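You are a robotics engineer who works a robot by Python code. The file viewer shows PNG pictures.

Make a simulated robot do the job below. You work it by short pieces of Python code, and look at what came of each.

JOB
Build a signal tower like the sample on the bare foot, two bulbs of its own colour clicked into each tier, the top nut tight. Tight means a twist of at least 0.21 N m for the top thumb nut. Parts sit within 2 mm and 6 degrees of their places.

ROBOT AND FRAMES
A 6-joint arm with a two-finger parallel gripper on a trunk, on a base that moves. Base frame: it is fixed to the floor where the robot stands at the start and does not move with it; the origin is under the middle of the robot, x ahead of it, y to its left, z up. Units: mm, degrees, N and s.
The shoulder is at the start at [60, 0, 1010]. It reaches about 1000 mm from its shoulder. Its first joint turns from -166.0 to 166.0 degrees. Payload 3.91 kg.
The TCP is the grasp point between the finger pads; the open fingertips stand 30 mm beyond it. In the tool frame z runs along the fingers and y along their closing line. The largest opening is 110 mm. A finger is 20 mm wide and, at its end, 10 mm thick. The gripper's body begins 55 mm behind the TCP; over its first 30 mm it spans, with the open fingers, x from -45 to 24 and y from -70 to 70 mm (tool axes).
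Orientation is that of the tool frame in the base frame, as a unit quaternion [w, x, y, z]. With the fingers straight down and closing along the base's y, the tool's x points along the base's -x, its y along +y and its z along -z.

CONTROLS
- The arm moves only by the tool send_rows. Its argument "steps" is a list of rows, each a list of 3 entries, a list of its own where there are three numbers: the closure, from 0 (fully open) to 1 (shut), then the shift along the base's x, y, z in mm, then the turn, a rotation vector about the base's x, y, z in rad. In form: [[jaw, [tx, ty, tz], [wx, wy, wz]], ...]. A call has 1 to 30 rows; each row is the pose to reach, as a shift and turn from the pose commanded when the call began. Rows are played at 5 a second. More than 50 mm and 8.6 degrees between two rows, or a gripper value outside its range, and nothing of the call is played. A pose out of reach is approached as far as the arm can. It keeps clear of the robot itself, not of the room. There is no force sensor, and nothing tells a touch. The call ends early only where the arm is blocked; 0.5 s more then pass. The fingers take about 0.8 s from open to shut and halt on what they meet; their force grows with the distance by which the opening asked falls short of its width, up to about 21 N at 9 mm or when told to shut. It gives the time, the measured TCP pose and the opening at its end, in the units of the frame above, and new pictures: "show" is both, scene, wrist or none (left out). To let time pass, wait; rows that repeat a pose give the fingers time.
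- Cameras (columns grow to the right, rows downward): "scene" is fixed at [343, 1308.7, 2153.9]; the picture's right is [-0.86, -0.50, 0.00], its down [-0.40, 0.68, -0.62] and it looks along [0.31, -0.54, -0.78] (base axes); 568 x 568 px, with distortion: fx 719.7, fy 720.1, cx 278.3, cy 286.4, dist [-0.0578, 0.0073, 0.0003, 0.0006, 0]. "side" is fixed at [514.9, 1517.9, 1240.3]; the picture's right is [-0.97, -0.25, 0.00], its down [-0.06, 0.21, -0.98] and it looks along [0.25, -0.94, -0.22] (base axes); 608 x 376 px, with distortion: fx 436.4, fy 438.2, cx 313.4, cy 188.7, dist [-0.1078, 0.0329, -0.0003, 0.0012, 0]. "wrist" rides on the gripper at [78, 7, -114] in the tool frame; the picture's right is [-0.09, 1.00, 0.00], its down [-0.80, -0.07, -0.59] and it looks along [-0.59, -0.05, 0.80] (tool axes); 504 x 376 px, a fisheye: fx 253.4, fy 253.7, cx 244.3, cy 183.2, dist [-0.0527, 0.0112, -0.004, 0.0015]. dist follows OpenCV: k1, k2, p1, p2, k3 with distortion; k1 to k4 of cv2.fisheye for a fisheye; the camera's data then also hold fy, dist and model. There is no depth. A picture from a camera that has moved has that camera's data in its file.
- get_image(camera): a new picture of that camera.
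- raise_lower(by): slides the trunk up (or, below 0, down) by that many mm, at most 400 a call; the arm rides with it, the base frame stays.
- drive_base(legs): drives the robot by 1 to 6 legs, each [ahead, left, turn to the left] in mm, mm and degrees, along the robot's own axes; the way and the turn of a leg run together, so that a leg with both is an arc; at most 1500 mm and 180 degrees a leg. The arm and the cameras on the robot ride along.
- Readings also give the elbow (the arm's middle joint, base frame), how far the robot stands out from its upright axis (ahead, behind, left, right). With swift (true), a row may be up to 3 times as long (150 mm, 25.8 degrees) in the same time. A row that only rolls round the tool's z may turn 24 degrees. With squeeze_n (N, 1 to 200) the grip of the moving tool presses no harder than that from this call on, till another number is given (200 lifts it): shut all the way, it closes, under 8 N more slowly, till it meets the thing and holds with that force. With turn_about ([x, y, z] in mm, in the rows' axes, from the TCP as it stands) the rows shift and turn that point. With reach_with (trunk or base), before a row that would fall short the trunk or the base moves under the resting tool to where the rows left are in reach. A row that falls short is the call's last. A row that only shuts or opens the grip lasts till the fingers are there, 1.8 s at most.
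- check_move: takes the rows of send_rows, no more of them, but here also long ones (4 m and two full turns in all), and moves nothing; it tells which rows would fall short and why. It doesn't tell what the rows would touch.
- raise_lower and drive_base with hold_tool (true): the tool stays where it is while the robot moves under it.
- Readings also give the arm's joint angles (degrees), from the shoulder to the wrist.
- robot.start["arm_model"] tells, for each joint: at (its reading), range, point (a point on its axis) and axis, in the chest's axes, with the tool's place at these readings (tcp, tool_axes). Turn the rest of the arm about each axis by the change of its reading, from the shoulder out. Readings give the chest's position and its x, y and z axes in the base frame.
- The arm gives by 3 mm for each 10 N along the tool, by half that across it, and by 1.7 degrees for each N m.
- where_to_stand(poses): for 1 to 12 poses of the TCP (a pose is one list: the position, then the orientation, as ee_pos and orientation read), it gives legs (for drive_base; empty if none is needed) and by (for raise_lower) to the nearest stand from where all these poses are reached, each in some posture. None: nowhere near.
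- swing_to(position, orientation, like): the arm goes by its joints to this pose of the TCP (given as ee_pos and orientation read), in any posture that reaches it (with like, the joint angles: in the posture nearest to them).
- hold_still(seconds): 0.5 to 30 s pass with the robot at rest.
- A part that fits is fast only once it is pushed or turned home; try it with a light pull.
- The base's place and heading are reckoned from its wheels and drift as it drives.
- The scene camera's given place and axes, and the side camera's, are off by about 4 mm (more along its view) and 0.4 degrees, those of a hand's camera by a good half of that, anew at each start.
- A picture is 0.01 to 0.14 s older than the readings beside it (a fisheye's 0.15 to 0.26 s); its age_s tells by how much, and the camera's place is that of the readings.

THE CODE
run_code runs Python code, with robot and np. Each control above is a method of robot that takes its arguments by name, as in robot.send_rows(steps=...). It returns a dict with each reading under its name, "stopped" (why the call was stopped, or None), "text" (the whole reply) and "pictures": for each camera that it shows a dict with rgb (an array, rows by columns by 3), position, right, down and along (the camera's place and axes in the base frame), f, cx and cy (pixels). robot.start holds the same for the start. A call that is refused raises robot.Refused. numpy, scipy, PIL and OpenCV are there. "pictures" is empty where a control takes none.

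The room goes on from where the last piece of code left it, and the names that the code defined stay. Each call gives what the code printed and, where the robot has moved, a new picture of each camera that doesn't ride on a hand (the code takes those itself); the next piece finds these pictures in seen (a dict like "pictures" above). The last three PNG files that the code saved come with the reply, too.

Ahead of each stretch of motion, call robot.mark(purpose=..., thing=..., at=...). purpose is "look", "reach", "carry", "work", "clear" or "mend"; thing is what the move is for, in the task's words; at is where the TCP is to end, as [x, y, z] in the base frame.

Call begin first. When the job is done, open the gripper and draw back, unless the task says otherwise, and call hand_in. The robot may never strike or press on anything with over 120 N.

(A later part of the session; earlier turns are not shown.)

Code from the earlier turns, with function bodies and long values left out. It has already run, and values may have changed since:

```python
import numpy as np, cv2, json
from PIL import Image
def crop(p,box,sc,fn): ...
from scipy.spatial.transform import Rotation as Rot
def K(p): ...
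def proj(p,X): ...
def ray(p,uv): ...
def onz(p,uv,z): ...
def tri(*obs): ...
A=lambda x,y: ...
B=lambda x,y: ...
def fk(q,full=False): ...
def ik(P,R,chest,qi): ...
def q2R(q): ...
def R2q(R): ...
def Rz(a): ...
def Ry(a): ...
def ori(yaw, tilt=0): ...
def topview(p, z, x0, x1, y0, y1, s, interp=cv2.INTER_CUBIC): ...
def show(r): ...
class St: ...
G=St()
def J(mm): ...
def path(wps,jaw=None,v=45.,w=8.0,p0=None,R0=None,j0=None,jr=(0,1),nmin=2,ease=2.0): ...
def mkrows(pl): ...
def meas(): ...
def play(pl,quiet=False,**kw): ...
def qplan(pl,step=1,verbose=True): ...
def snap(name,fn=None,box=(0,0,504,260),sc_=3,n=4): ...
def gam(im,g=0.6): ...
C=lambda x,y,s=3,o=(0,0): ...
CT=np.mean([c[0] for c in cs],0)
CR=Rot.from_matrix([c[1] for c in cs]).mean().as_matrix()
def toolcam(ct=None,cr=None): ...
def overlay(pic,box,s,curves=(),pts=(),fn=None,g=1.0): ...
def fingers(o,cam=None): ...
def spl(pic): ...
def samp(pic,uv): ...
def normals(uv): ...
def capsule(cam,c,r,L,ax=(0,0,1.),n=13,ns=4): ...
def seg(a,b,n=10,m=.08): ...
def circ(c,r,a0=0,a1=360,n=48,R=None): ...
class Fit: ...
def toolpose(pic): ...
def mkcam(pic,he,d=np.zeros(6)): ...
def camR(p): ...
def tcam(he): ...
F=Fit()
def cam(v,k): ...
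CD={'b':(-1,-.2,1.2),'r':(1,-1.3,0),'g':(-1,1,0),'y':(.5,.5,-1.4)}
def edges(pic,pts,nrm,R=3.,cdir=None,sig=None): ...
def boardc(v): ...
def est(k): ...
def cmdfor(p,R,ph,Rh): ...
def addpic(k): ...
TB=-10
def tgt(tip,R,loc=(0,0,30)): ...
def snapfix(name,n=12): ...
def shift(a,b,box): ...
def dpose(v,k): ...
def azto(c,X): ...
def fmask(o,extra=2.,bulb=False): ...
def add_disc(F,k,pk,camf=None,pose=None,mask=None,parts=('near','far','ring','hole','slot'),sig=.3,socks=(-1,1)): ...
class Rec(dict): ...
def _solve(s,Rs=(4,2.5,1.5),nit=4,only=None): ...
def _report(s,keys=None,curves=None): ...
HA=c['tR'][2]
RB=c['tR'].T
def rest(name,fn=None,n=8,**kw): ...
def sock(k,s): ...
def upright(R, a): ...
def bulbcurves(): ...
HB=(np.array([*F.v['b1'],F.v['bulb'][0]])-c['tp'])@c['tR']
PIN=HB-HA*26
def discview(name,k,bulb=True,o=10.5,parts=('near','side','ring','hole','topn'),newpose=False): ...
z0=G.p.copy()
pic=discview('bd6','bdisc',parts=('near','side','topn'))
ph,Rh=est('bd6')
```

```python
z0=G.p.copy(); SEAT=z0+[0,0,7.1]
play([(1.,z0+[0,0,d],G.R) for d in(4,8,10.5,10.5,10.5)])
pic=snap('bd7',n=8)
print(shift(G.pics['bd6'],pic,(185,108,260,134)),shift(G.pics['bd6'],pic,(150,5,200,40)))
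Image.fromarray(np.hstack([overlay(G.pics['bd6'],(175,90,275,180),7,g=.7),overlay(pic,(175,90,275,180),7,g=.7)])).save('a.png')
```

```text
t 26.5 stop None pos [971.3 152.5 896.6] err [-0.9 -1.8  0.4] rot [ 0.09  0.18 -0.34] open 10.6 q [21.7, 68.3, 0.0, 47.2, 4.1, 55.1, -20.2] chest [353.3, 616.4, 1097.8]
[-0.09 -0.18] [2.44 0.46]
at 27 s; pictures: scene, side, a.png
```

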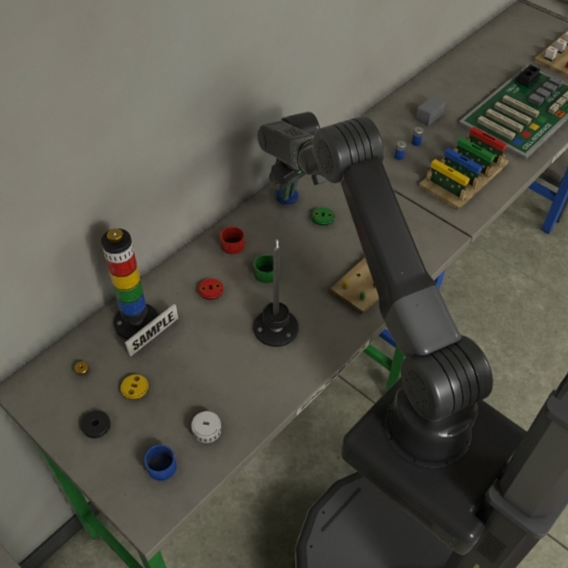

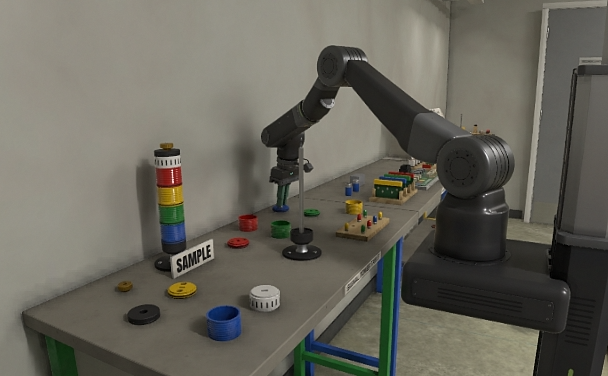

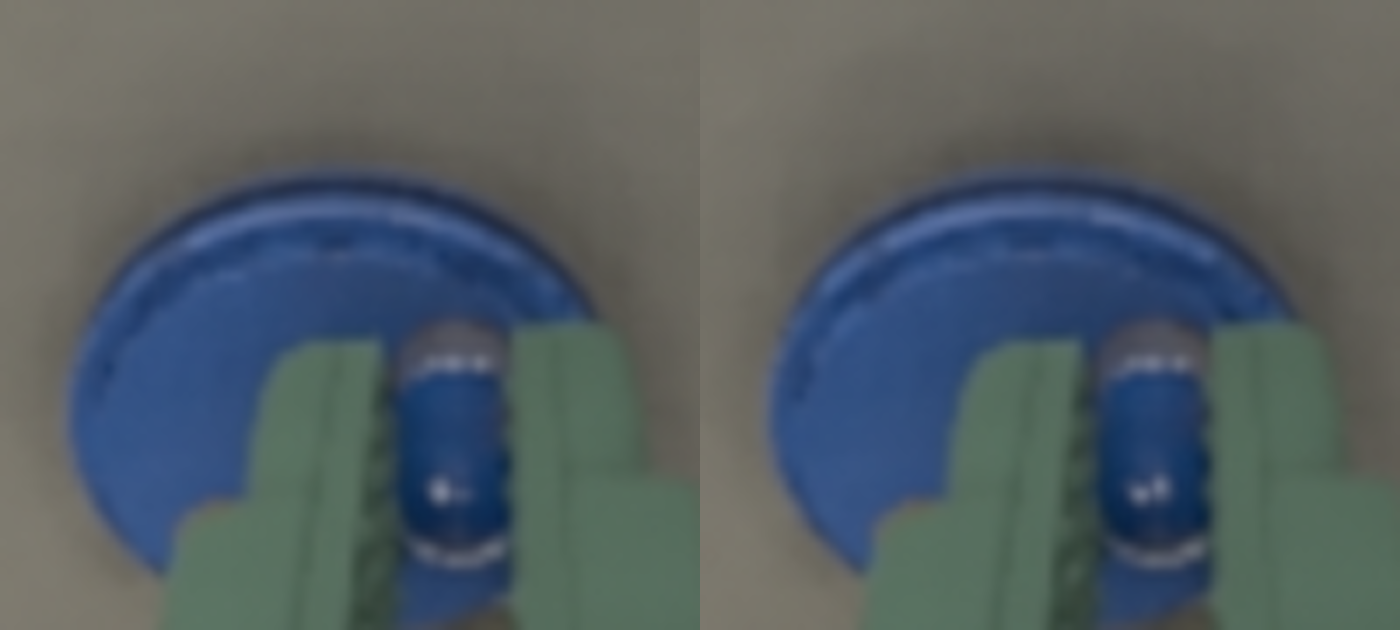

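```python
PS=[.5,.5,.5,.1,.1,.1]
LEFT=['y1','r1','g1','g2','r2','b2','y2']
OFFB=np.array([-.2,-.7,.8]); ROFFB=Rot.from_rotvec([.12,.1,.1],degrees=True).as_matrix()
def boardview(name,o,held=None,hold=True):
    pic=rest(name) if hold else (snap(name,n=8),addpic(name))[1]
    m=fmask(o,bulb=held is not None)
    for k in LEFT:
        if k!=held: F.curve(pic,lambda v,k=k:proj(cam(v,name),capsule(cam(v,name),[*v[k],v['bulb'][0]],v['bulb'][1],5)),sig=.4,name=k+name,mask=m,cdir=CD[k[0]],minst=6)
    for i in(0,1,3): F.curve(pic,lambda v,i=i:proj(cam(v,name),seg(boardc(v)[i],boardc(v)[(i+1)%4],16)),sig=.4,mask=m,name='board%d'%i+name,cdir=(1,.5,-.3))
    F.solve(Rs=(4,3,2,1.5),only=['d_'+name]); ph,Rh=est(name)
    print(name,'fit-cmd',(ph-G.p).round(2),Rot.from_matrix(Rh@G.R.T).as_rotvec(degrees=True).round(2),'d',F.v['d_'+name].round(2),'sd',F.sd['d_'+name][:3].round(2)); return pic
def release_rows(down=3.6,open_=24):
    p=G.p-[0,0,down]
    return [(1.,G.p-[0,0,down*.6],G.R),(1.,p,G.R),(J(open_),p,G.R)]
def to_bulb(k,yaw,pre,via=()):
    Rg=ori(yaw,TB); hp=np.array([*F.v[k],890.])-Rg@[0,0,30]-OFFB; Rc=ROFFB.T@Rg
    j,p,R=pre[-1]
    robot.mark(purpose='clear',thing=THING,at=list(p+[0,0,30]))
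    play(pre+[(j,p+[0,0,8],R),(j,p+[0,0,26],R)][:0],quiet=True)
    robot.mark(purpose='reach',thing={'b':'blue','g':'green','r':'red','y':'yellow'}[k[0]]+' bulb',at=list(hp-[0,0,27]))
    d=(hp-p); d[2]=0; d/=np.linalg.norm(d)
    pl=path([(p+[0,0,22],R),(p+d*35+[0,0,48],None)]+list(via)+[(hp-d*40+[0,0,22],Rc),(hp,Rc)],jaw=J(24))
    qplan(pl); play(pl); return boardview(k+'h',24)
THING='blue bulb'
pic=to_bulb('b2',-30,release_rows())
F.draw(pic,(60,0,400,230),4,'a.png')
```

```text
n 11 qmin [ 21.  40.   0.  47.   4.  23. -26.   0.] qmax [ 36.5  67.4   0.  106.7   8.2  56.3 -18.    0. ] end [ 36.  41.   0. 107.   8.  23. -26.   0.] dq [3. 5. 0. 9. 2. 5. 4. 0.]
t 30.2 stop None pos [646.2 248.3 919.9] err [0.8 0.4 1.2] rot [ 0.26 -0.03  0.23] open 24.3 q [36.7, 41.1, 0.0, 106.2, 8.7, 23.5, -27.2] chest [352.7, 615.7, 1100.1]
b2h fit-cmd [1.64 0.28 0.57] [0.16 0.15 0.12] d [ 0.55  0.12 -0.17 -0.05  0.06 -0.06] sd [0.09 0.09 0.1 ]
at 31 s; pictures: scene, side, a.png
```

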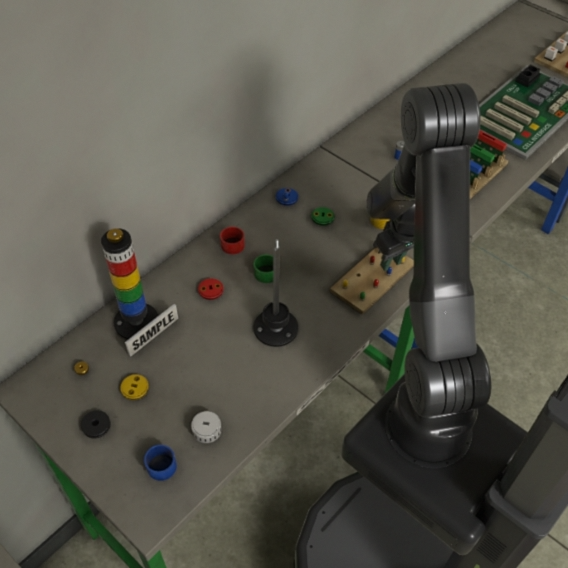

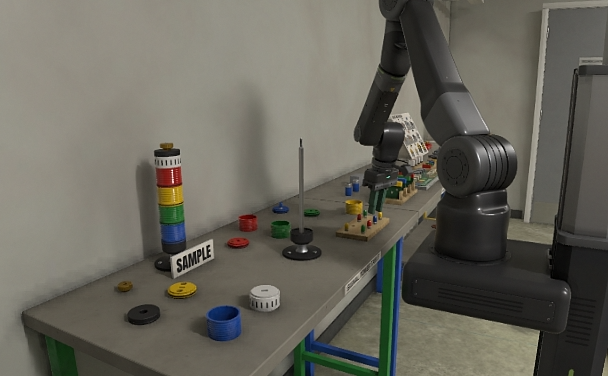

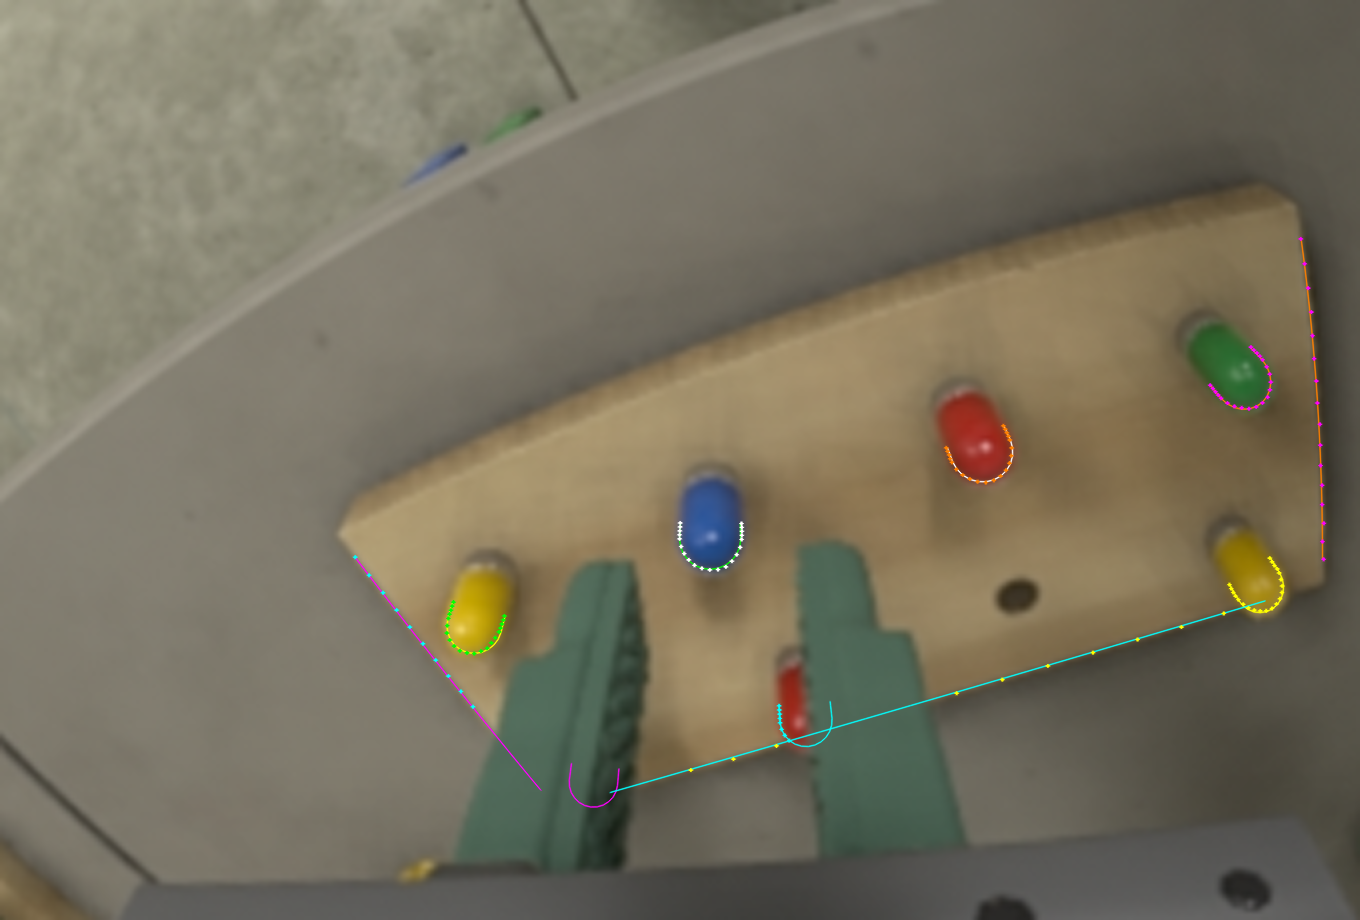

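```python
def grab_bulb(k,yaw,blend=.3):
    global HB,HA,PIN,RB
    ph,Rh=est(k+'h'); off=OFFB+blend*(ph-G.p-OFFB)
    Rg=ori(yaw,TB); pg=np.array([*F.v[k],F.v['bulb'][0]-9.9])-Rg@[0,0,30]
    pc=pg-off; Rc=Rg@Rh.T@G.R
    pl=path([(pc+[0,0,12],Rc),(pc,Rc)],jaw=J(19),v=14); pl+=[(1.,pc,Rc)]
    play(pl); pic=boardview(k+'g',10.5,held=k,hold=False)
    c=cam(F.v,k+'g'); HB=(np.array([*F.v[k],F.v['bulb'][0]])-c['tp'])@c['tR']; HA=c['tR'][2]; RB=c['tR'].T
    print('in hand',HB.round(2),HA.round(3)); HB[1]=0.05; PIN=HB-HA*26; LEFT.remove(k); return pic
pic=grab_bulb('b2',-30)
print(shift(G.pics['b1c'],pic,(232,141,247,170)))
Image.fromarray(np.hstack([overlay(G.pics['b1c'],(215,120,265,180),12,g=.7),overlay(pic,(215,120,265,180),12,bulbcurves(),g=.7)])).save('a.png')
```

```text
t 32.6 stop None pos [644.8 246.8 893.6] err [-0.  -0.8  1.7] rot [ 0.15 -0.06  0.21] open 10.6 q [37.0, 44.9, 0.0, 106.1, 10.4, 19.6, -29.3] chest [352.8, 615.8, 1100.1]
b2g fit-cmd [ 0.25 -0.78  0.68] [-0.05 -0.01  0.18] d [ 0.15  0.31 -0.53 -0.17  0.09 -0.  ] sd [0.08 0.07 0.08]
in hand [-1.55  0.4  20.19] [-0.178 -0.002 -0.984]
[0.61 0.03]
at 33 s; pictures: scene, side, a.png
```

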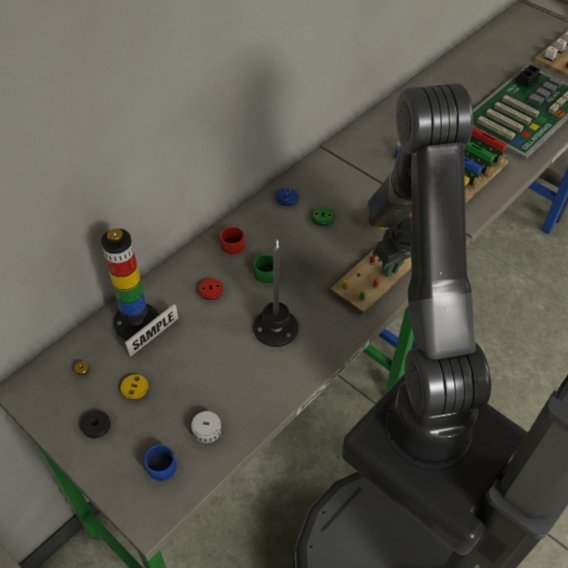

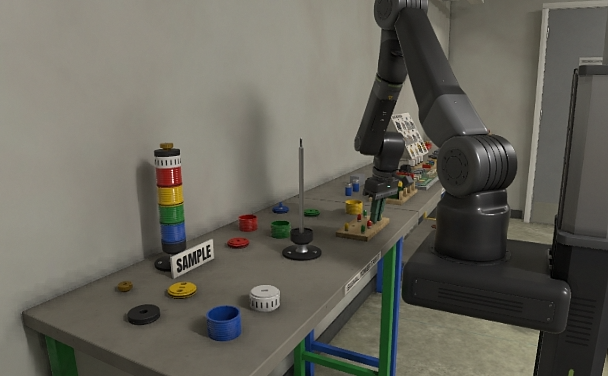

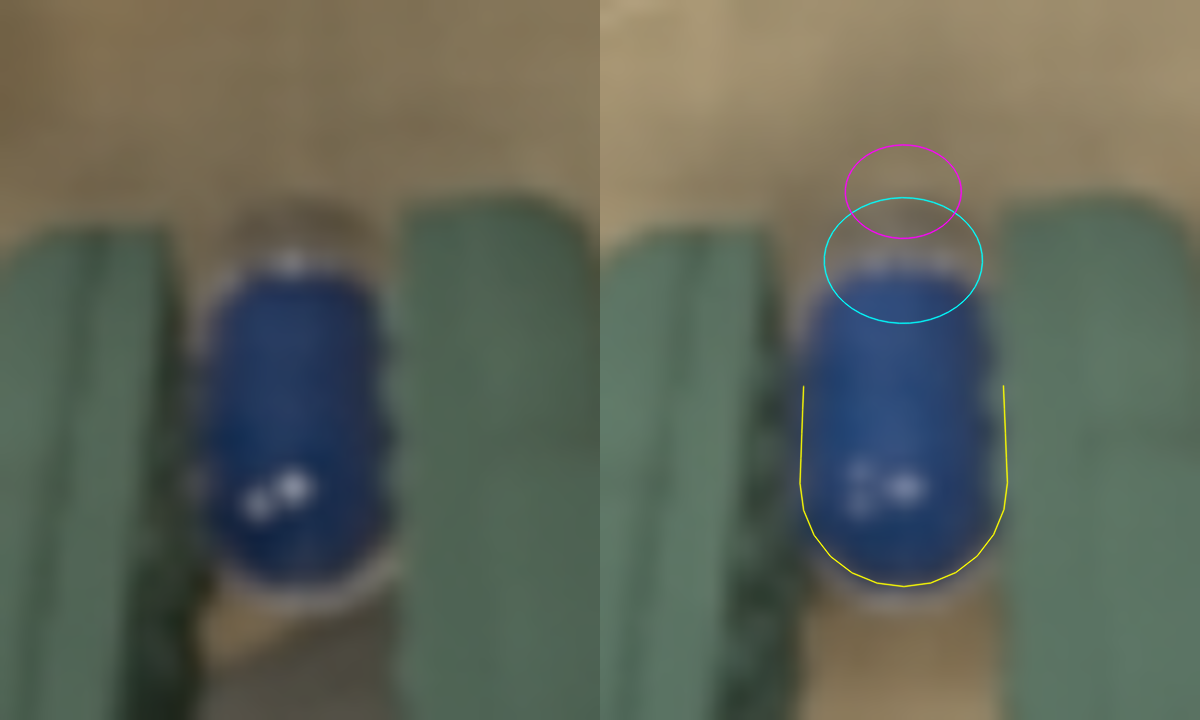

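```python
OFFD=np.array([-.7,-.3,-.8]); ROFFD=Rot.from_rotvec([0.03,.2,-.15],degrees=True).as_matrix()
NAMES={'b':'blue','g':'green','r':'red','y':'yellow'}
def carry_bulb(k,dk,s,yaw,via=(),hov=4.,off=None,dyaw=None):
    global THING
    THING=NAMES[k[0]]+' bulb'; off=OFFD if off is None else off
    Rt=upright(ori(yaw,TB),HA); s_=sock(dk,s); pd=s_+[0,0,hov]-Rt@PIN-off; Rc=ROFFD.T@Rt
    robot.mark(purpose='carry',thing=THING,at=list(pd-[0,0,hov+8]))
    p=G.p.copy(); first=(via[0][0] if via else pd); d=first-p; d[2]=0; d/=np.linalg.norm(d)
    last=(via[-1][0] if via else p); d2=pd-last; d2[2]=0; d2/=np.linalg.norm(d2)
    pl=[(1.,p+[0,0,4],G.R),(1.,p+[0,0,13],G.R)]
    pl+=path([(p+[0,0,26],None),(p+d*35+[0,0,58],None)]+list(via)+[(pd-d2*35+[0,0,50],Rc),(pd+[0,0,26],Rc)],p0=pl[-1][1],ease=1.2)
    pl+=[(1.,pd+[0,0,z],Rc) for z in(13,4,0)]
    qplan(pl); play(pl)
def disc_here(name,old,new,bulb=True,o=10.5,parts=('near','side','ring','hole','topn','slot'),socks=(-1,1),sig=(3,3,6),hold=True,extra=None):
    pic=rest(name) if hold else (snap(name,n=8),addpic(name))[1]
    if new!=old: F.var(new,F.v[old],sig)
    m0=fmask(o,bulb=bulb); m=m0 if extra is None else (lambda uv:m0(uv)&extra(uv))
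    add_disc(F,new,name,mask=m,parts=parts,socks=socks)
    F.solve(Rs=(5,4,3,2,1.5),only=['d_'+name,new]); ph,Rh=est(name)
    print(name,'fit-cmd',(ph-G.p).round(2),'d',F.v['d_'+name].round(2),new,F.v[new].round(2),F.sd[new].round(2)); return pic
def notbulb(name,Xs):
    """mask that leaves out seated bulbs at the socket points Xs"""
    def f(uv):
        c=cam(F.v,name); ok=np.ones(len(uv),bool)
        for X in Xs:
            for h in(2,7,12,16,19):
                u=proj(c,X+[0,0,h])[0]; rr=253*6.2/np.linalg.norm(X+[0,0,h]-c['position'])+1.5
                ok&=np.linalg.norm(uv-u,axis=1)>rr
        return ok
    return f
carry_bulb('b2','bdisc',1,-16)
pic=disc_here('bd8','bdisc','bdisc2',socks=(1,),extra=notbulb('bd8',[sock('bdisc',-1)]))
ph,Rh=est('bd8'); print('pin - socket',ph+Rh@PIN-sock('bdisc2',1))
Image.fromarray(np.hstack([overlay(pic,(205,70,315,180),7,bulbcurves(),g=.7),F.draw(pic,(205,70,315,180),7)])).save('a.png')
```

```text
n 15 qmin [ 23.  39.   0.  39.   4.  19. -28.   0.] qmax [ 36.5  71.4   0.  106.8   9.5  61.7 -19.    0. ] end [ 23.  71.   0.  39.   4.  59. -21.   0.] dq [ 2.  6.  0. 10.  2.  6.  5.  0.]
t 35.9 stop None pos [983.3 121.8 905. ] err [-1.5 -2.1  0.7] rot [ 0.14 -0.02 -0.08] open 10.6 q [23.2, 71.2, 0.0, 39.3, 4.3, 59.7, -22.0] chest [354.0, 614.3, 1099.8]
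bd8 fit-cmd [-1.11 -1.95 -0.46] d [-0.05  0.06 -0.16  0.02  0.03  0.  ] bdisc2 [984.6  135.38 -67.27] [0.52 0.5  0.6 ]
pin - socket [-2.14765636  0.42039952  4.34931302]
at 36 s; pictures: scene, side, a.png
```

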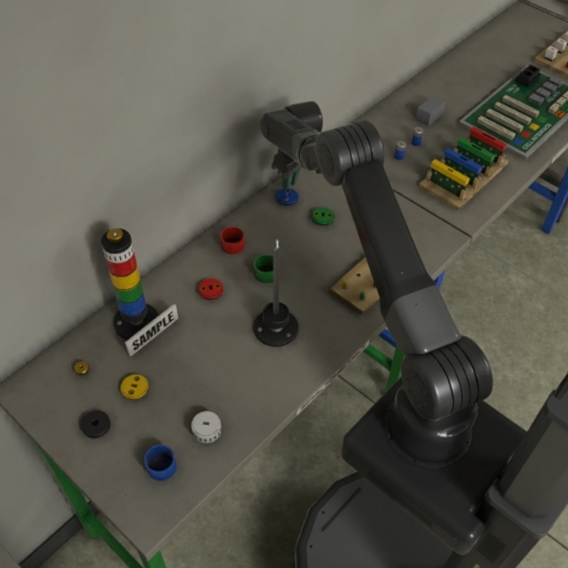

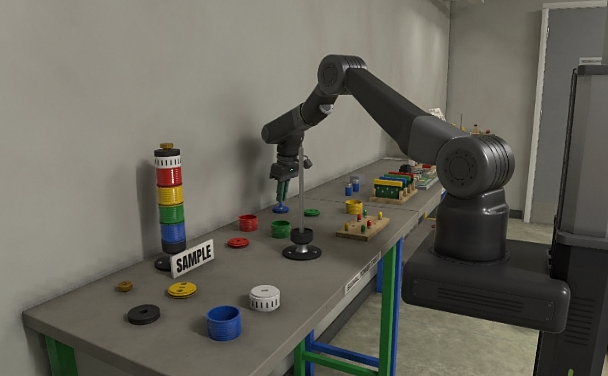

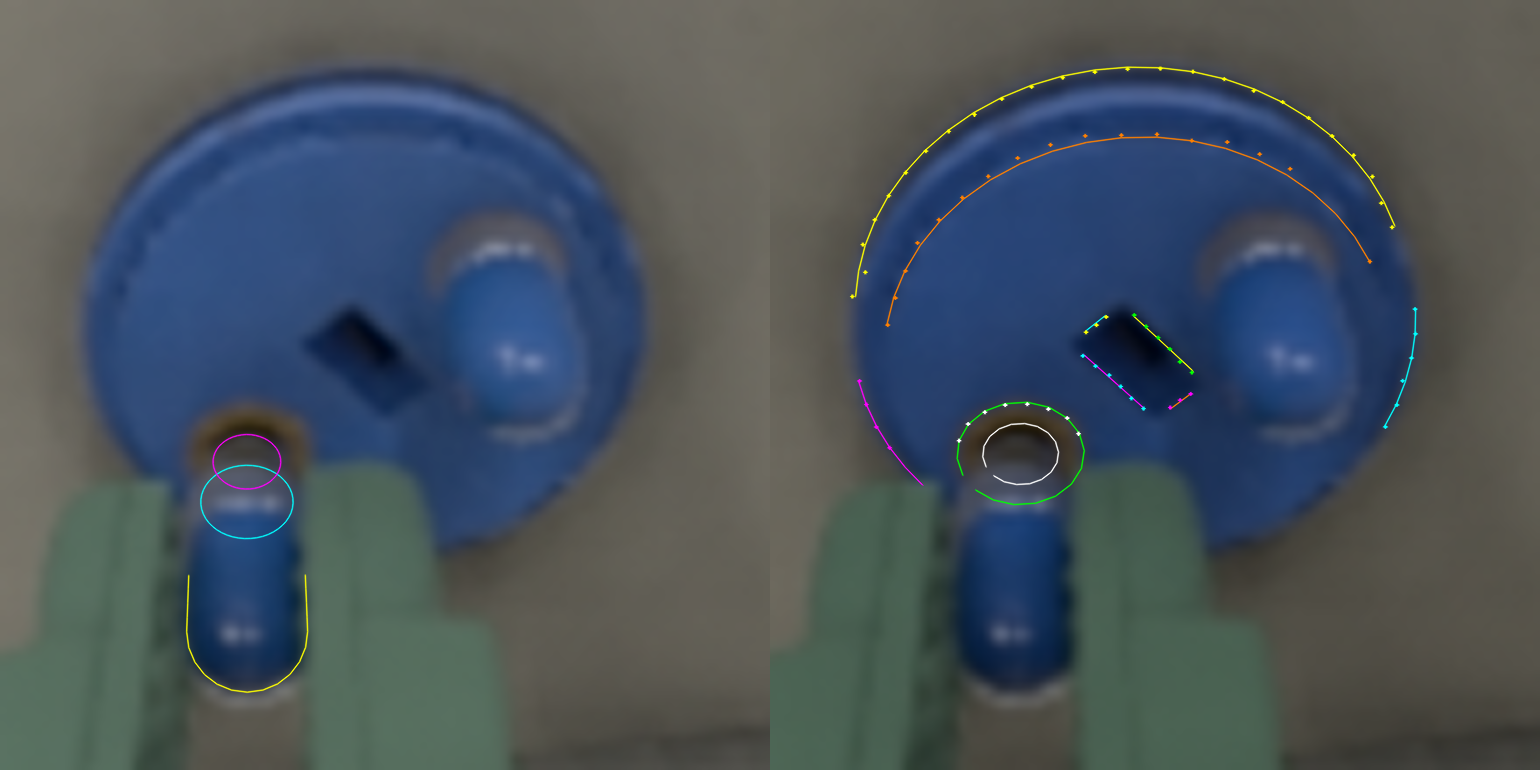

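```python
def enter(name,dk,s,nxt,extra=None,depth=3.):
    ph,Rh=est(name); e=ph+Rh@PIN-sock(dk,s); G.off0=meas()[0]-G.p; G.zfree=ph[2]-G.p[2]
    a=G.p-[e[0],e[1],0]; top=a-[0,0,e[2]]
    robot.mark(purpose='work',thing=THING,at=list(top-[0,0,8]))
    play([(1.,a-[0,0,e[2]*.25],G.R),(1.,a-[0,0,e[2]*.6],G.R),(1.,top-[0,0,0],G.R),(1.,top-[0,0,depth],G.R)])
    G.top=top
    pic=disc_here(nxt,dk,dk,socks=(),parts=('near','side','topn','slot'),extra=extra,hold=True) if False else None
    pic=rest(nxt); m0=fmask(10.5,bulb=True); m=m0 if extra is None else (lambda uv:m0(uv)&extra(uv))
    add_disc(F,dk,nxt,mask=m,parts=('near','side','topn','slot','ring','hole'),socks=(-s,) if extra is None else ())
    F.solve(Rs=(4,3,2,1.5),only=['d_'+nxt]); ph,Rh=est(nxt); print('pin - socket',(ph+Rh@PIN-sock(dk,s)).round(2),'lag',(ph[2]-G.p[2]-G.zfree).round(2),'read lag',(meas()[0]-G.p-G.off0).round(2)); return pic
pic=enter('bd8','bdisc2',1,'bd9',extra=notbulb('bd9',[sock('bdisc2',-1)]))
Image.fromarray(np.hstack([overlay(pic,(205,70,315,180),7,g=.7),F.draw(pic,(205,70,315,180),7)])).save('a.png')
```

```text
t 37.4 stop None pos [985.5 122.1 900.8] err [-1.5 -1.4  3.9] rot [ 0.13 -0.13 -0.08] open 10.6 q [23.1, 72.1, 0.0, 38.1, 4.3, 60.0, -21.9] chest [354.0, 615.5, 1099.6]
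pin - socket [ 1.24 -0.34  1.12] lag 4.11 read lag [0.15 0.82 3.45]
at 38 s; pictures: scene, side, a.png
```

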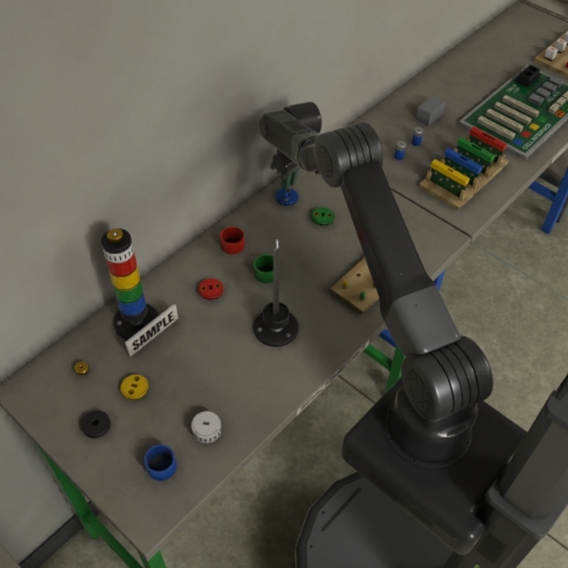

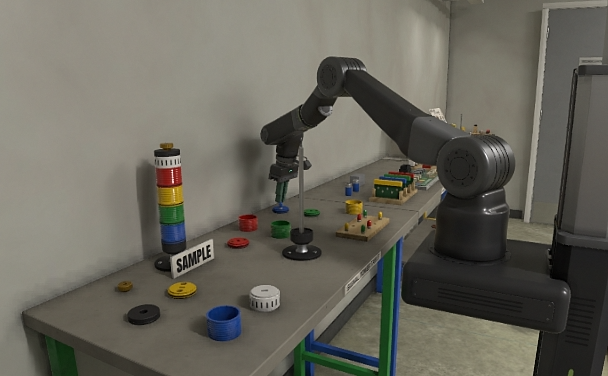

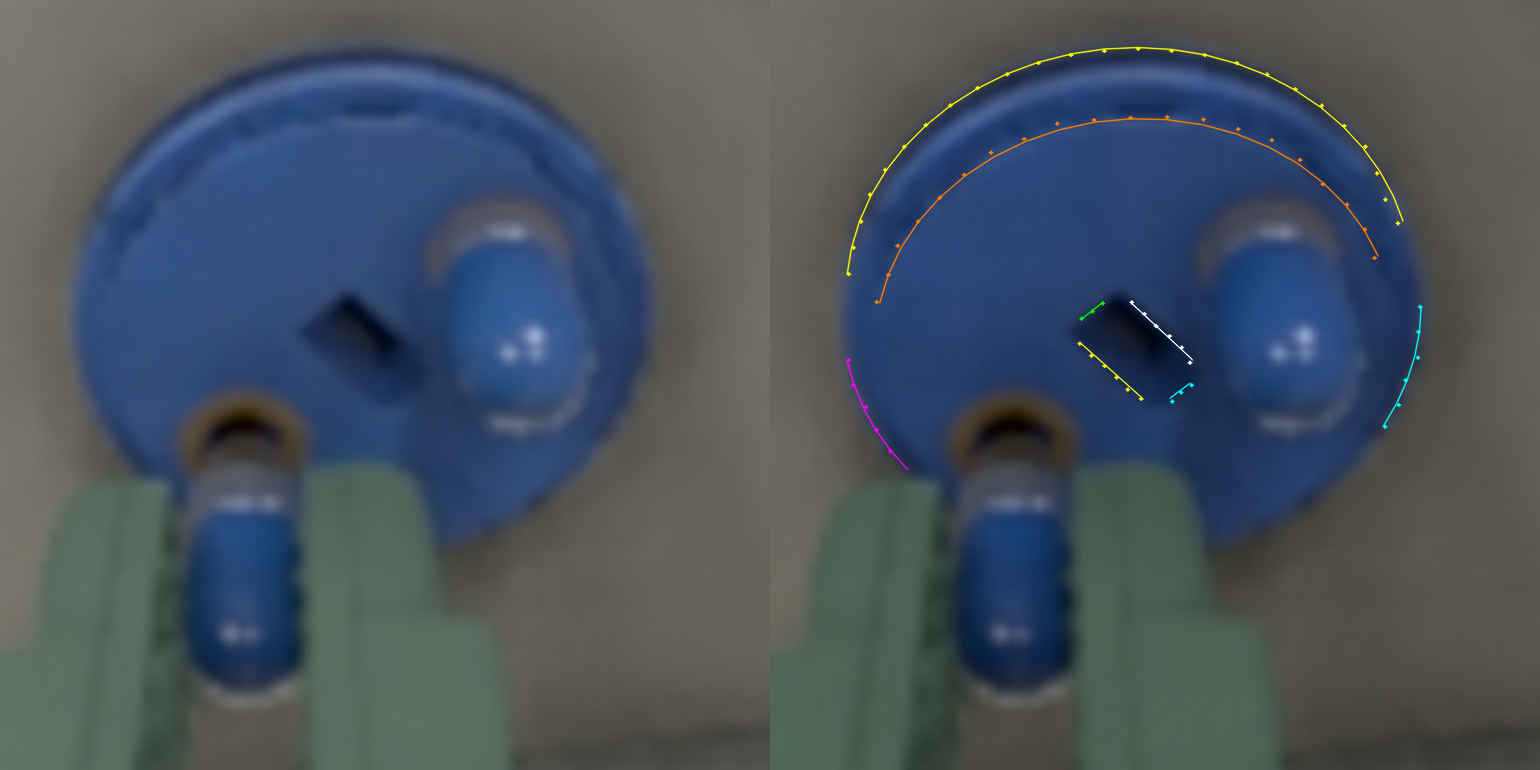

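```python
for nm in('bd2','bd3','bd4','bd5','bd6','bd8','bd9'):
    k='gtmp'+nm; F.var(k,F.v['gdisc'],[5,5,5]); n0=len(F.cur)
    add_disc(F,k,nm,parts=('top','ring','hole','slot'))
    F.solve(Rs=(5,4,3,2,1.5),only=[k]); x=G.pics[nm]; R2=camR(x).T@CR; p2=x['position']-R2@CT
    print(nm,'green',F.v[k].round(2),F.sd[k].round(2),'| cmd',x['cp'].round(1),'read-cmd',(x['tp']-x['cp']).round(1),'cam-cmd',(p2-x['cp']).round(1),'fit-cmd',(est(nm)[0]-x['cp']).round(1),'rot',Rot.from_matrix(x['tR']@x['cR'].T).as_rotvec(degrees=True).round(2),Rot.from_matrix(R2@x['cR'].T).as_rotvec(degrees=True).round(2))
    if nm in('bd8','bd9'): F.draw(G.pics[nm],(120,0,420,215),4,nm+'.png')
    F.cur=F.cur[:n0]; F.v.pop(k); F.pr.pop(k)
print(F.v['gdisc'])
for a,b,r_ in G.log[-12:]: print(r_['t'],r_['robot x, y, heading'],r_['chest position'],r_['chest axes'][2],r_['trunk travel left (down, up)'])
```

```text
bd2 green [871.97 151.59  22.95] [0.04 0.05 0.27] | cmd [972.7 153.5 904.1] read-cmd [-0.1 -0.7  0.2] cam-cmd [ 0.9 -1.1 -1.1] fit-cmd [-0.6 -0.3 -0.8] rot [ 0.08  0.29 -0.12] [-0.08  0.16 -0.23]
bd3 green [871.62 151.44  23.31] [0.04 0.05 0.26] | cmd [972.2 154.3 897.7] read-cmd [-0.3 -0.4  1.9] cam-cmd [-0.2 -1.1  1.6] fit-cmd [-0.7 -0.3  1.1] rot [ 0.08  0.29 -0.12] [ 0.09  0.2  -0.16]
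bd4 green [871.58 151.49  23.26] [0.04 0.05 0.26] | cmd [972.2 154.3 893.7] read-cmd [ 0.  -0.4  4.2] cam-cmd [-0.1 -1.1  2.7] fit-cmd [-0.7 -0.3  3. ] rot [ 0.07  0.18 -0.12] [-0.02  0.18 -0.12]
bd5 green [871.64 151.63  23.12] [0.04 0.05 0.25] | cmd [972.2 154.3 888.7] read-cmd [ 0.2 -1.3  4.9] cam-cmd [ 0.3 -0.9  3.4] fit-cmd [-0.8 -0.3  3.5] rot [ 0.04  0.07 -0.  ] [ 0.19 -0.02 -0.1 ]
bd6 green [871.6  151.89  23.13] [0.04 0.05 0.25] | cmd [972.2 154.3 885.7] read-cmd [ 0.2 -1.4  7.8] cam-cmd [ 0.3 -1.   6.3] fit-cmd [-0.8 -0.4  6.3] rot [-0.07 -0.03 -0.24] [ 0.11 -0.08 -0.11]
bd8 green [871.79 151.55  23.16] [5. 5. 5.] | cmd [984.8 123.9 904.3] read-cmd [-1.4 -2.4  0.5] cam-cmd [-0.7 -1.6 -1.1] fit-cmd [-1.1 -2.  -0.5] rot [ 0.14 -0.02 -0.08] [ 0.24 -0.02  0.03]
bd9 green [871.79 151.55  23.16] [5. 5. 5.] | cmd [987.  123.5 896.9] read-cmd [-1.3 -1.6  4. ] cam-cmd [-0.5 -1.   3.8] fit-cmd [ 0.  -2.2  3.6] rot [ 0.13 -0.13 -0.08] [ 0.17 -0.09  0.04]
[871.78935578 151.5501901   23.1562068 ]
17.9 [352.0, 620.3, -12.8] [354.5, 615.8, 1100.1] [0.0016, -0.0014, 1.0] [-515.0, 25.0]
19.6 [352.0, 620.3, -12.8] [354.6, 615.7, 1100.1] [0.0016, -0.0015, 1.0] [-515.0, 25.0]
21.2 [352.0, 620.3, -12.8] [354.3, 615.9, 1100.1] [0.0014, -0.0013, 1.0] [-515.0, 25.0]
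22.6 [352.0, 620.3, -12.8] [354.0, 616.1, 1100.1] [0.0011, -0.0011, 1.0] [-515.0, 25.0]
23.9 [352.0, 620.3, -12.8] [354.2, 616.2, 1100.1] [0.0012, -0.001, 1.0] [-515.0, 25.0]
24.9 [352.0, 620.3, -12.8] [352.8, 616.6, 1100.6] [0.0006, -0.0007, 1.0] [-515.0, 25.0]
26.5 [352.0, 620.3, -12.8] [353.3, 616.4, 1097.8] [0.0017, -0.0015, 1.0] [-515.0, 25.0]
27.6 [352.0, 620.3, -12.8] [353.2, 616.4, 1097.9] [0.0016, -0.0014, 1.0] [-515.0, 25.0]
30.2 [352.0, 620.3, -12.8] [352.7, 615.7, 1100.1] [0.0005, -0.0012, 1.0] [-515.0, 25.0]
32.6 [352.0, 620.3, -12.8] [352.8, 615.8, 1100.1] [0.0005, -0.0012, 1.0] [-515.0, 25.0]
35.9 [352.0, 620.3, -12.8] [354.0, 614.3, 1099.8] [0.0018, -0.0016, 1.0] [-515.0, 25.0]
37.4 [352.0, 620.3, -12.8] [354.0, 615.5, 1099.6] [0.0012, -0.0012, 1.0] [-515.0, 25.0]
at 38 s; pictures: bd8.png, bd9.png
```

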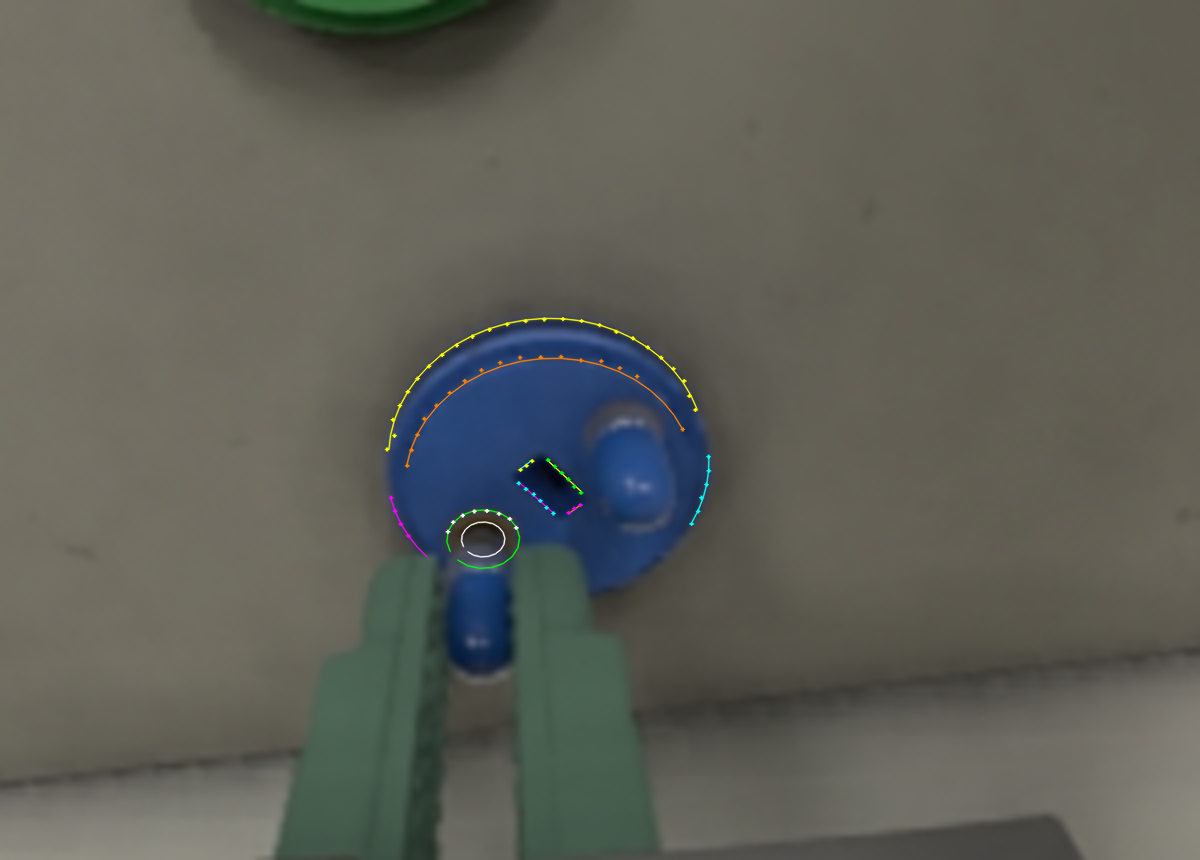

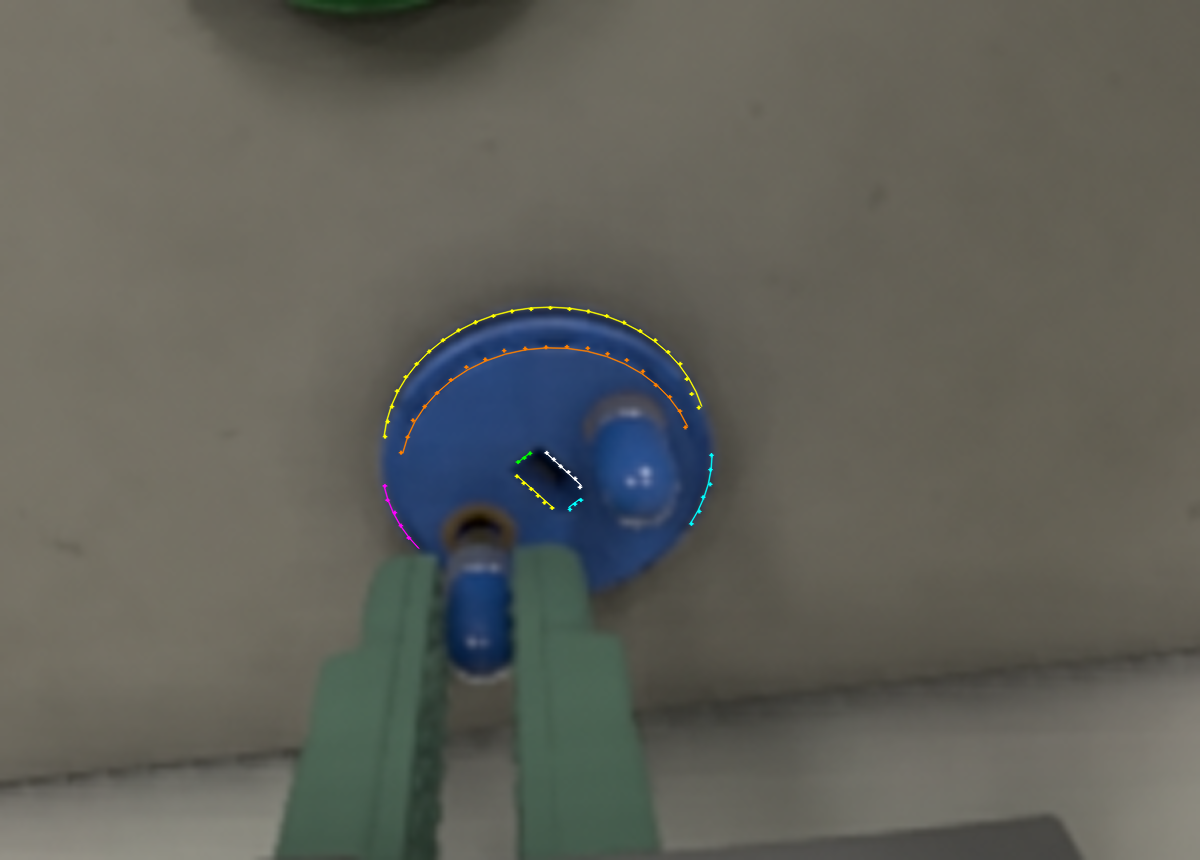

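```python
robot.mark(purpose='mend',thing=THING,at=list(G.p+[-1.3,.35,4.8]))
z0=G.p.copy()
play([(1.,z0+[0,0,3],G.R),(1.,z0+[-.4,.1,4.8],G.R),(1.,z0+[-1.3,.35,4.8],G.R)])
def look_pin(nxt,dk,s,extra=None,socks=None):
    pic=rest(nxt); m0=fmask(10.5,bulb=True); ex=notbulb(nxt,[sock(dk,-s)]) if extra else None
    m=m0 if ex is None else (lambda uv:m0(uv)&ex(uv))
    add_disc(F,dk,nxt,mask=m,parts=('near','side','topn','slot','ring','hole'),socks=(s,) if extra else (-1,1))
    F.solve(Rs=(4,3,2,1.5),only=['d_'+nxt]); ph,Rh=est(nxt); e=ph+Rh@PIN-sock(dk,s)
    print(nxt,'pin - socket',e.round(2),'fit-cmd',(ph-G.p).round(2),'read-cmd',(meas()[0]-G.p).round(2),G.r['chest position']); return pic,e
pic,e=look_pin('bd10','bdisc2',1,True)
Image.fromarray(np.hstack([overlay(pic,(205,70,315,180),7,g=.7),F.draw(pic,(205,70,315,180),7)])).save('a.png')
```

```text
t 38.7 stop None pos [985.8 122.2 900.4] err [ 0.1 -1.7 -1.3] rot [ 0.27  0.08 -0.07] open 10.6 q [23.2, 71.8, 0.0, 38.5, 4.2, 59.9, -21.9] chest [354.5, 615.0, 1099.4]
bd10 pin - socket [ 0.23 -0.08  1.63] fit-cmd [ 0.39 -2.4  -0.64] read-cmd [ 0.15 -1.66 -1.04] [354.5, 615.1, 1099.4]
at 39 s; pictures: scene, side, a.png
```

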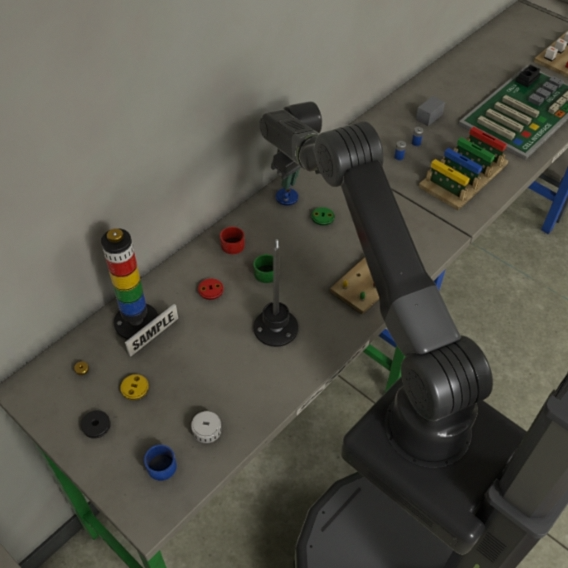

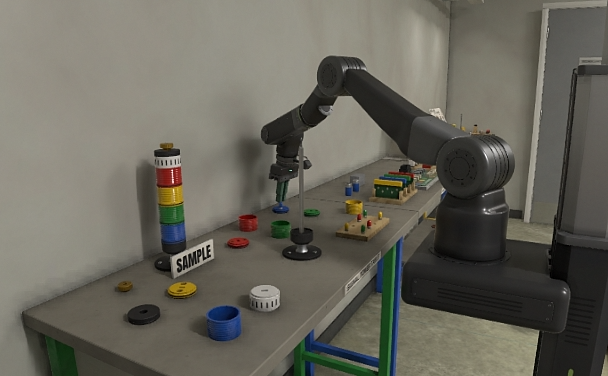

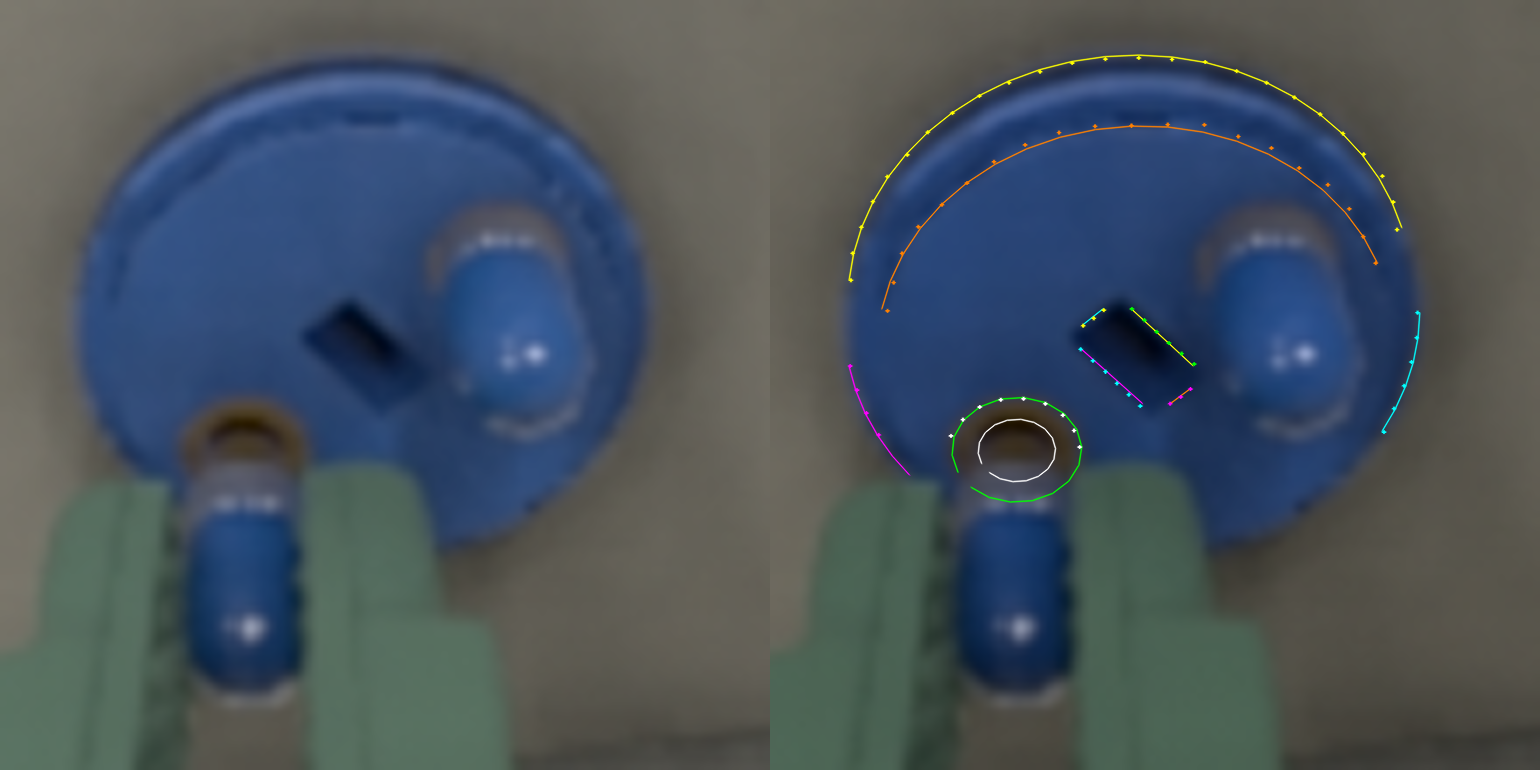

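```python
robot.mark(purpose='work',thing=THING,at=list(G.p-[0,0,9.4]))
ph,Rh=est('bd10'); G.zfree=ph[2]-G.p[2]; G.top=G.p-e
play([(1.,G.top+[0,0,z],G.R) for z in(0.3,-1.5,-3.5)])
pic,e=look_pin('bd11','bdisc2',1,True)
Image.fromarray(np.hstack([overlay(pic,(205,70,315,180),7,g=.7),F.draw(pic,(205,70,315,180),7)])).save('a.png')
```

```text
t 40.0 stop None pos [984.7 123.6 897.7] err [-0.7 -0.3  1.1] rot [ 0.13 -0.13 -0.08] open 10.6 q [23.1, 71.9, 0.0, 38.9, 4.2, 59.3, -21.9] chest [354.3, 615.2, 1099.5]
bd11 pin - socket [ 0.26 -0.11 -1.64] fit-cmd [ 0.64 -2.39  1.21] read-cmd [-0.73 -0.33  0.99] [354.3, 615.2, 1099.5]
at 41 s; pictures: scene, side, a.png
```

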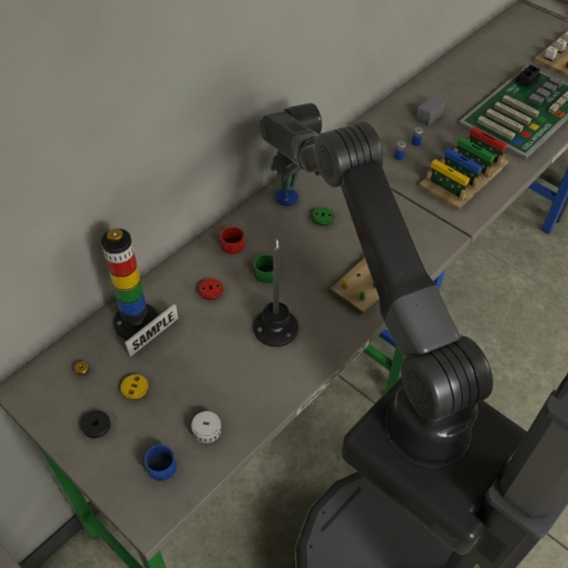

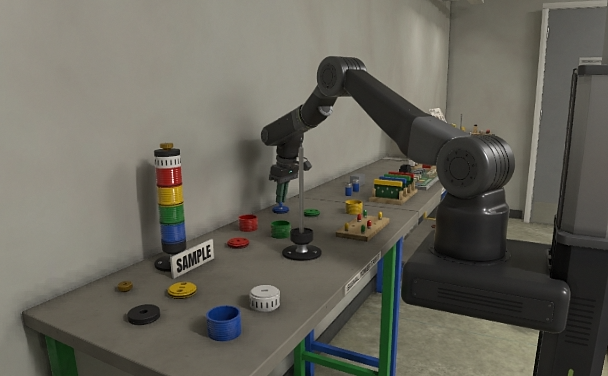

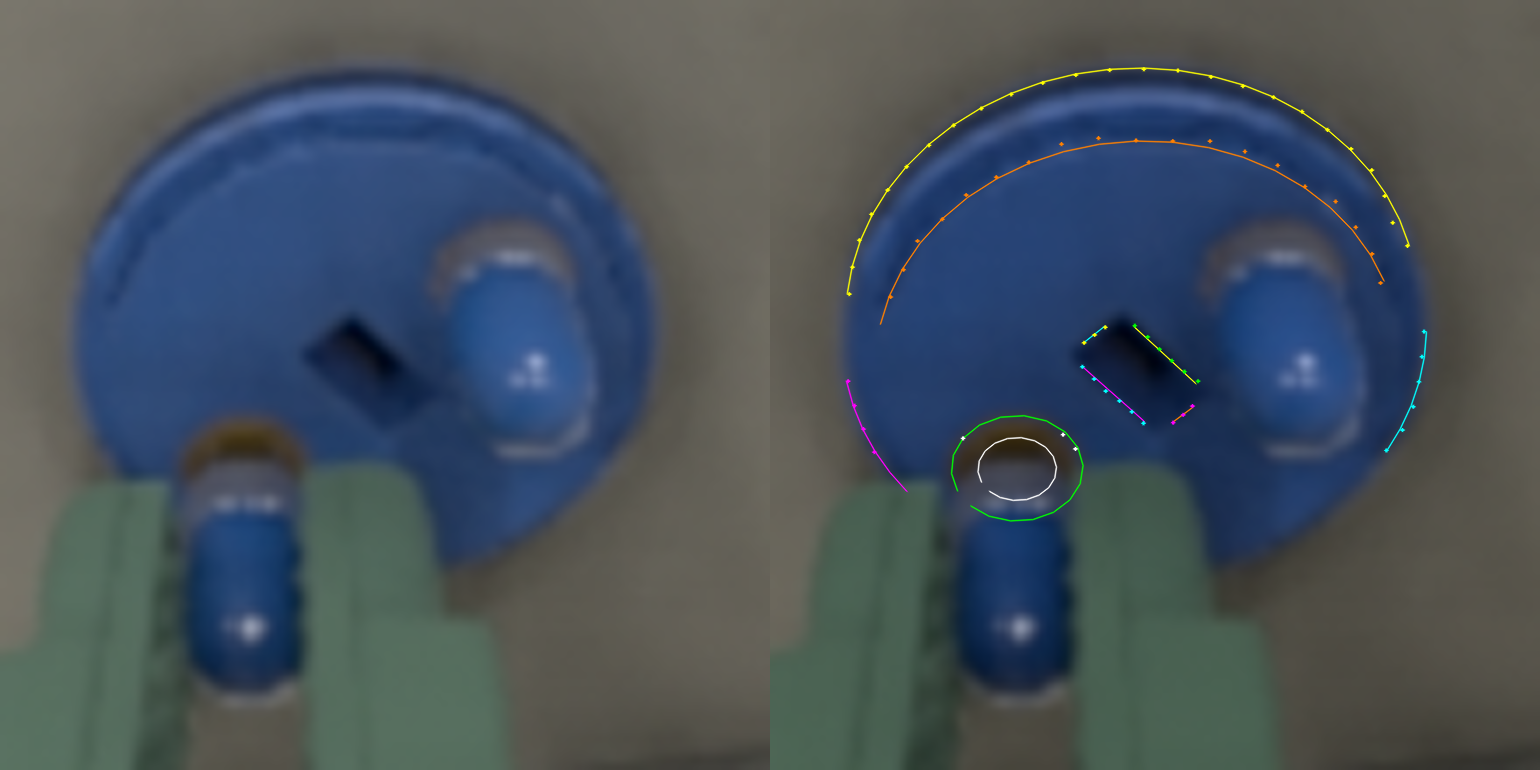

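```python
def press(nm,dk,s,extra,deep=14.5):
    z=(G.p-G.top)[2]; zs=np.linspace(z,-deep,5)[1:]
    play([(1.,G.top+[0,0,q],G.R) for q in zs]+[(1.,G.top+[0,0,-deep],G.R)])
    pic,e=look_pin(nm,dk,s,extra); return pic,e
def pull(nm,ref,box):
    play([(1.,G.top+[0,0,q],G.R) for q in(-10,-6.5,-4.5,-4.5,-4.5)])
    pic=snap(nm,n=8); print('disc shift px under pull',shift(G.pics[ref],pic,box),'rise',round(meas()[0][2]-G.pics[ref]['tp'][2],1)); return pic
pic,e=press('bd12','bdisc2',1,True)
if e[2]<-7.0:
    pic2=pull('bd13','bd12',(215,78,305,130))
    Image.fromarray(np.hstack([overlay(pic,(205,70,315,180),7,g=.7),overlay(pic2,(205,70,315,180),7,g=.7)])).save('a.png')
else: F.draw(pic,(205,70,315,180),7,'a.png')
```

```text
t 41.6 stop None pos [985.6 121.4 891.9] err [ 0.2 -2.5  6.3] rot [ 0.13 -0.13 -0.08] open 10.6 q [23.1, 72.8, 0.0, 38.2, 4.3, 59.1, -22.0] chest [352.5, 616.5, 1099.9]
bd12 pin - socket [ 0.08 -0.09 -7.89] fit-cmd [ 0.41 -2.45  5.96] read-cmd [ 0.37 -2.63  6.29] [352.5, 616.5, 1099.8]
t 43.2 stop None pos [985.4 121.4 895.5] err [-0.  -2.5 -0.1] rot [ 0.16  0.09 -0.08] open 10.6 q [23.1, 72.3, 0.0, 38.5, 4.2, 59.5, -21.9] chest [354.2, 615.0, 1099.4]
disc shift px under pull [ 0.1  -0.06] rise 3.6
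at 43 s; pictures: scene, side, a.png
```

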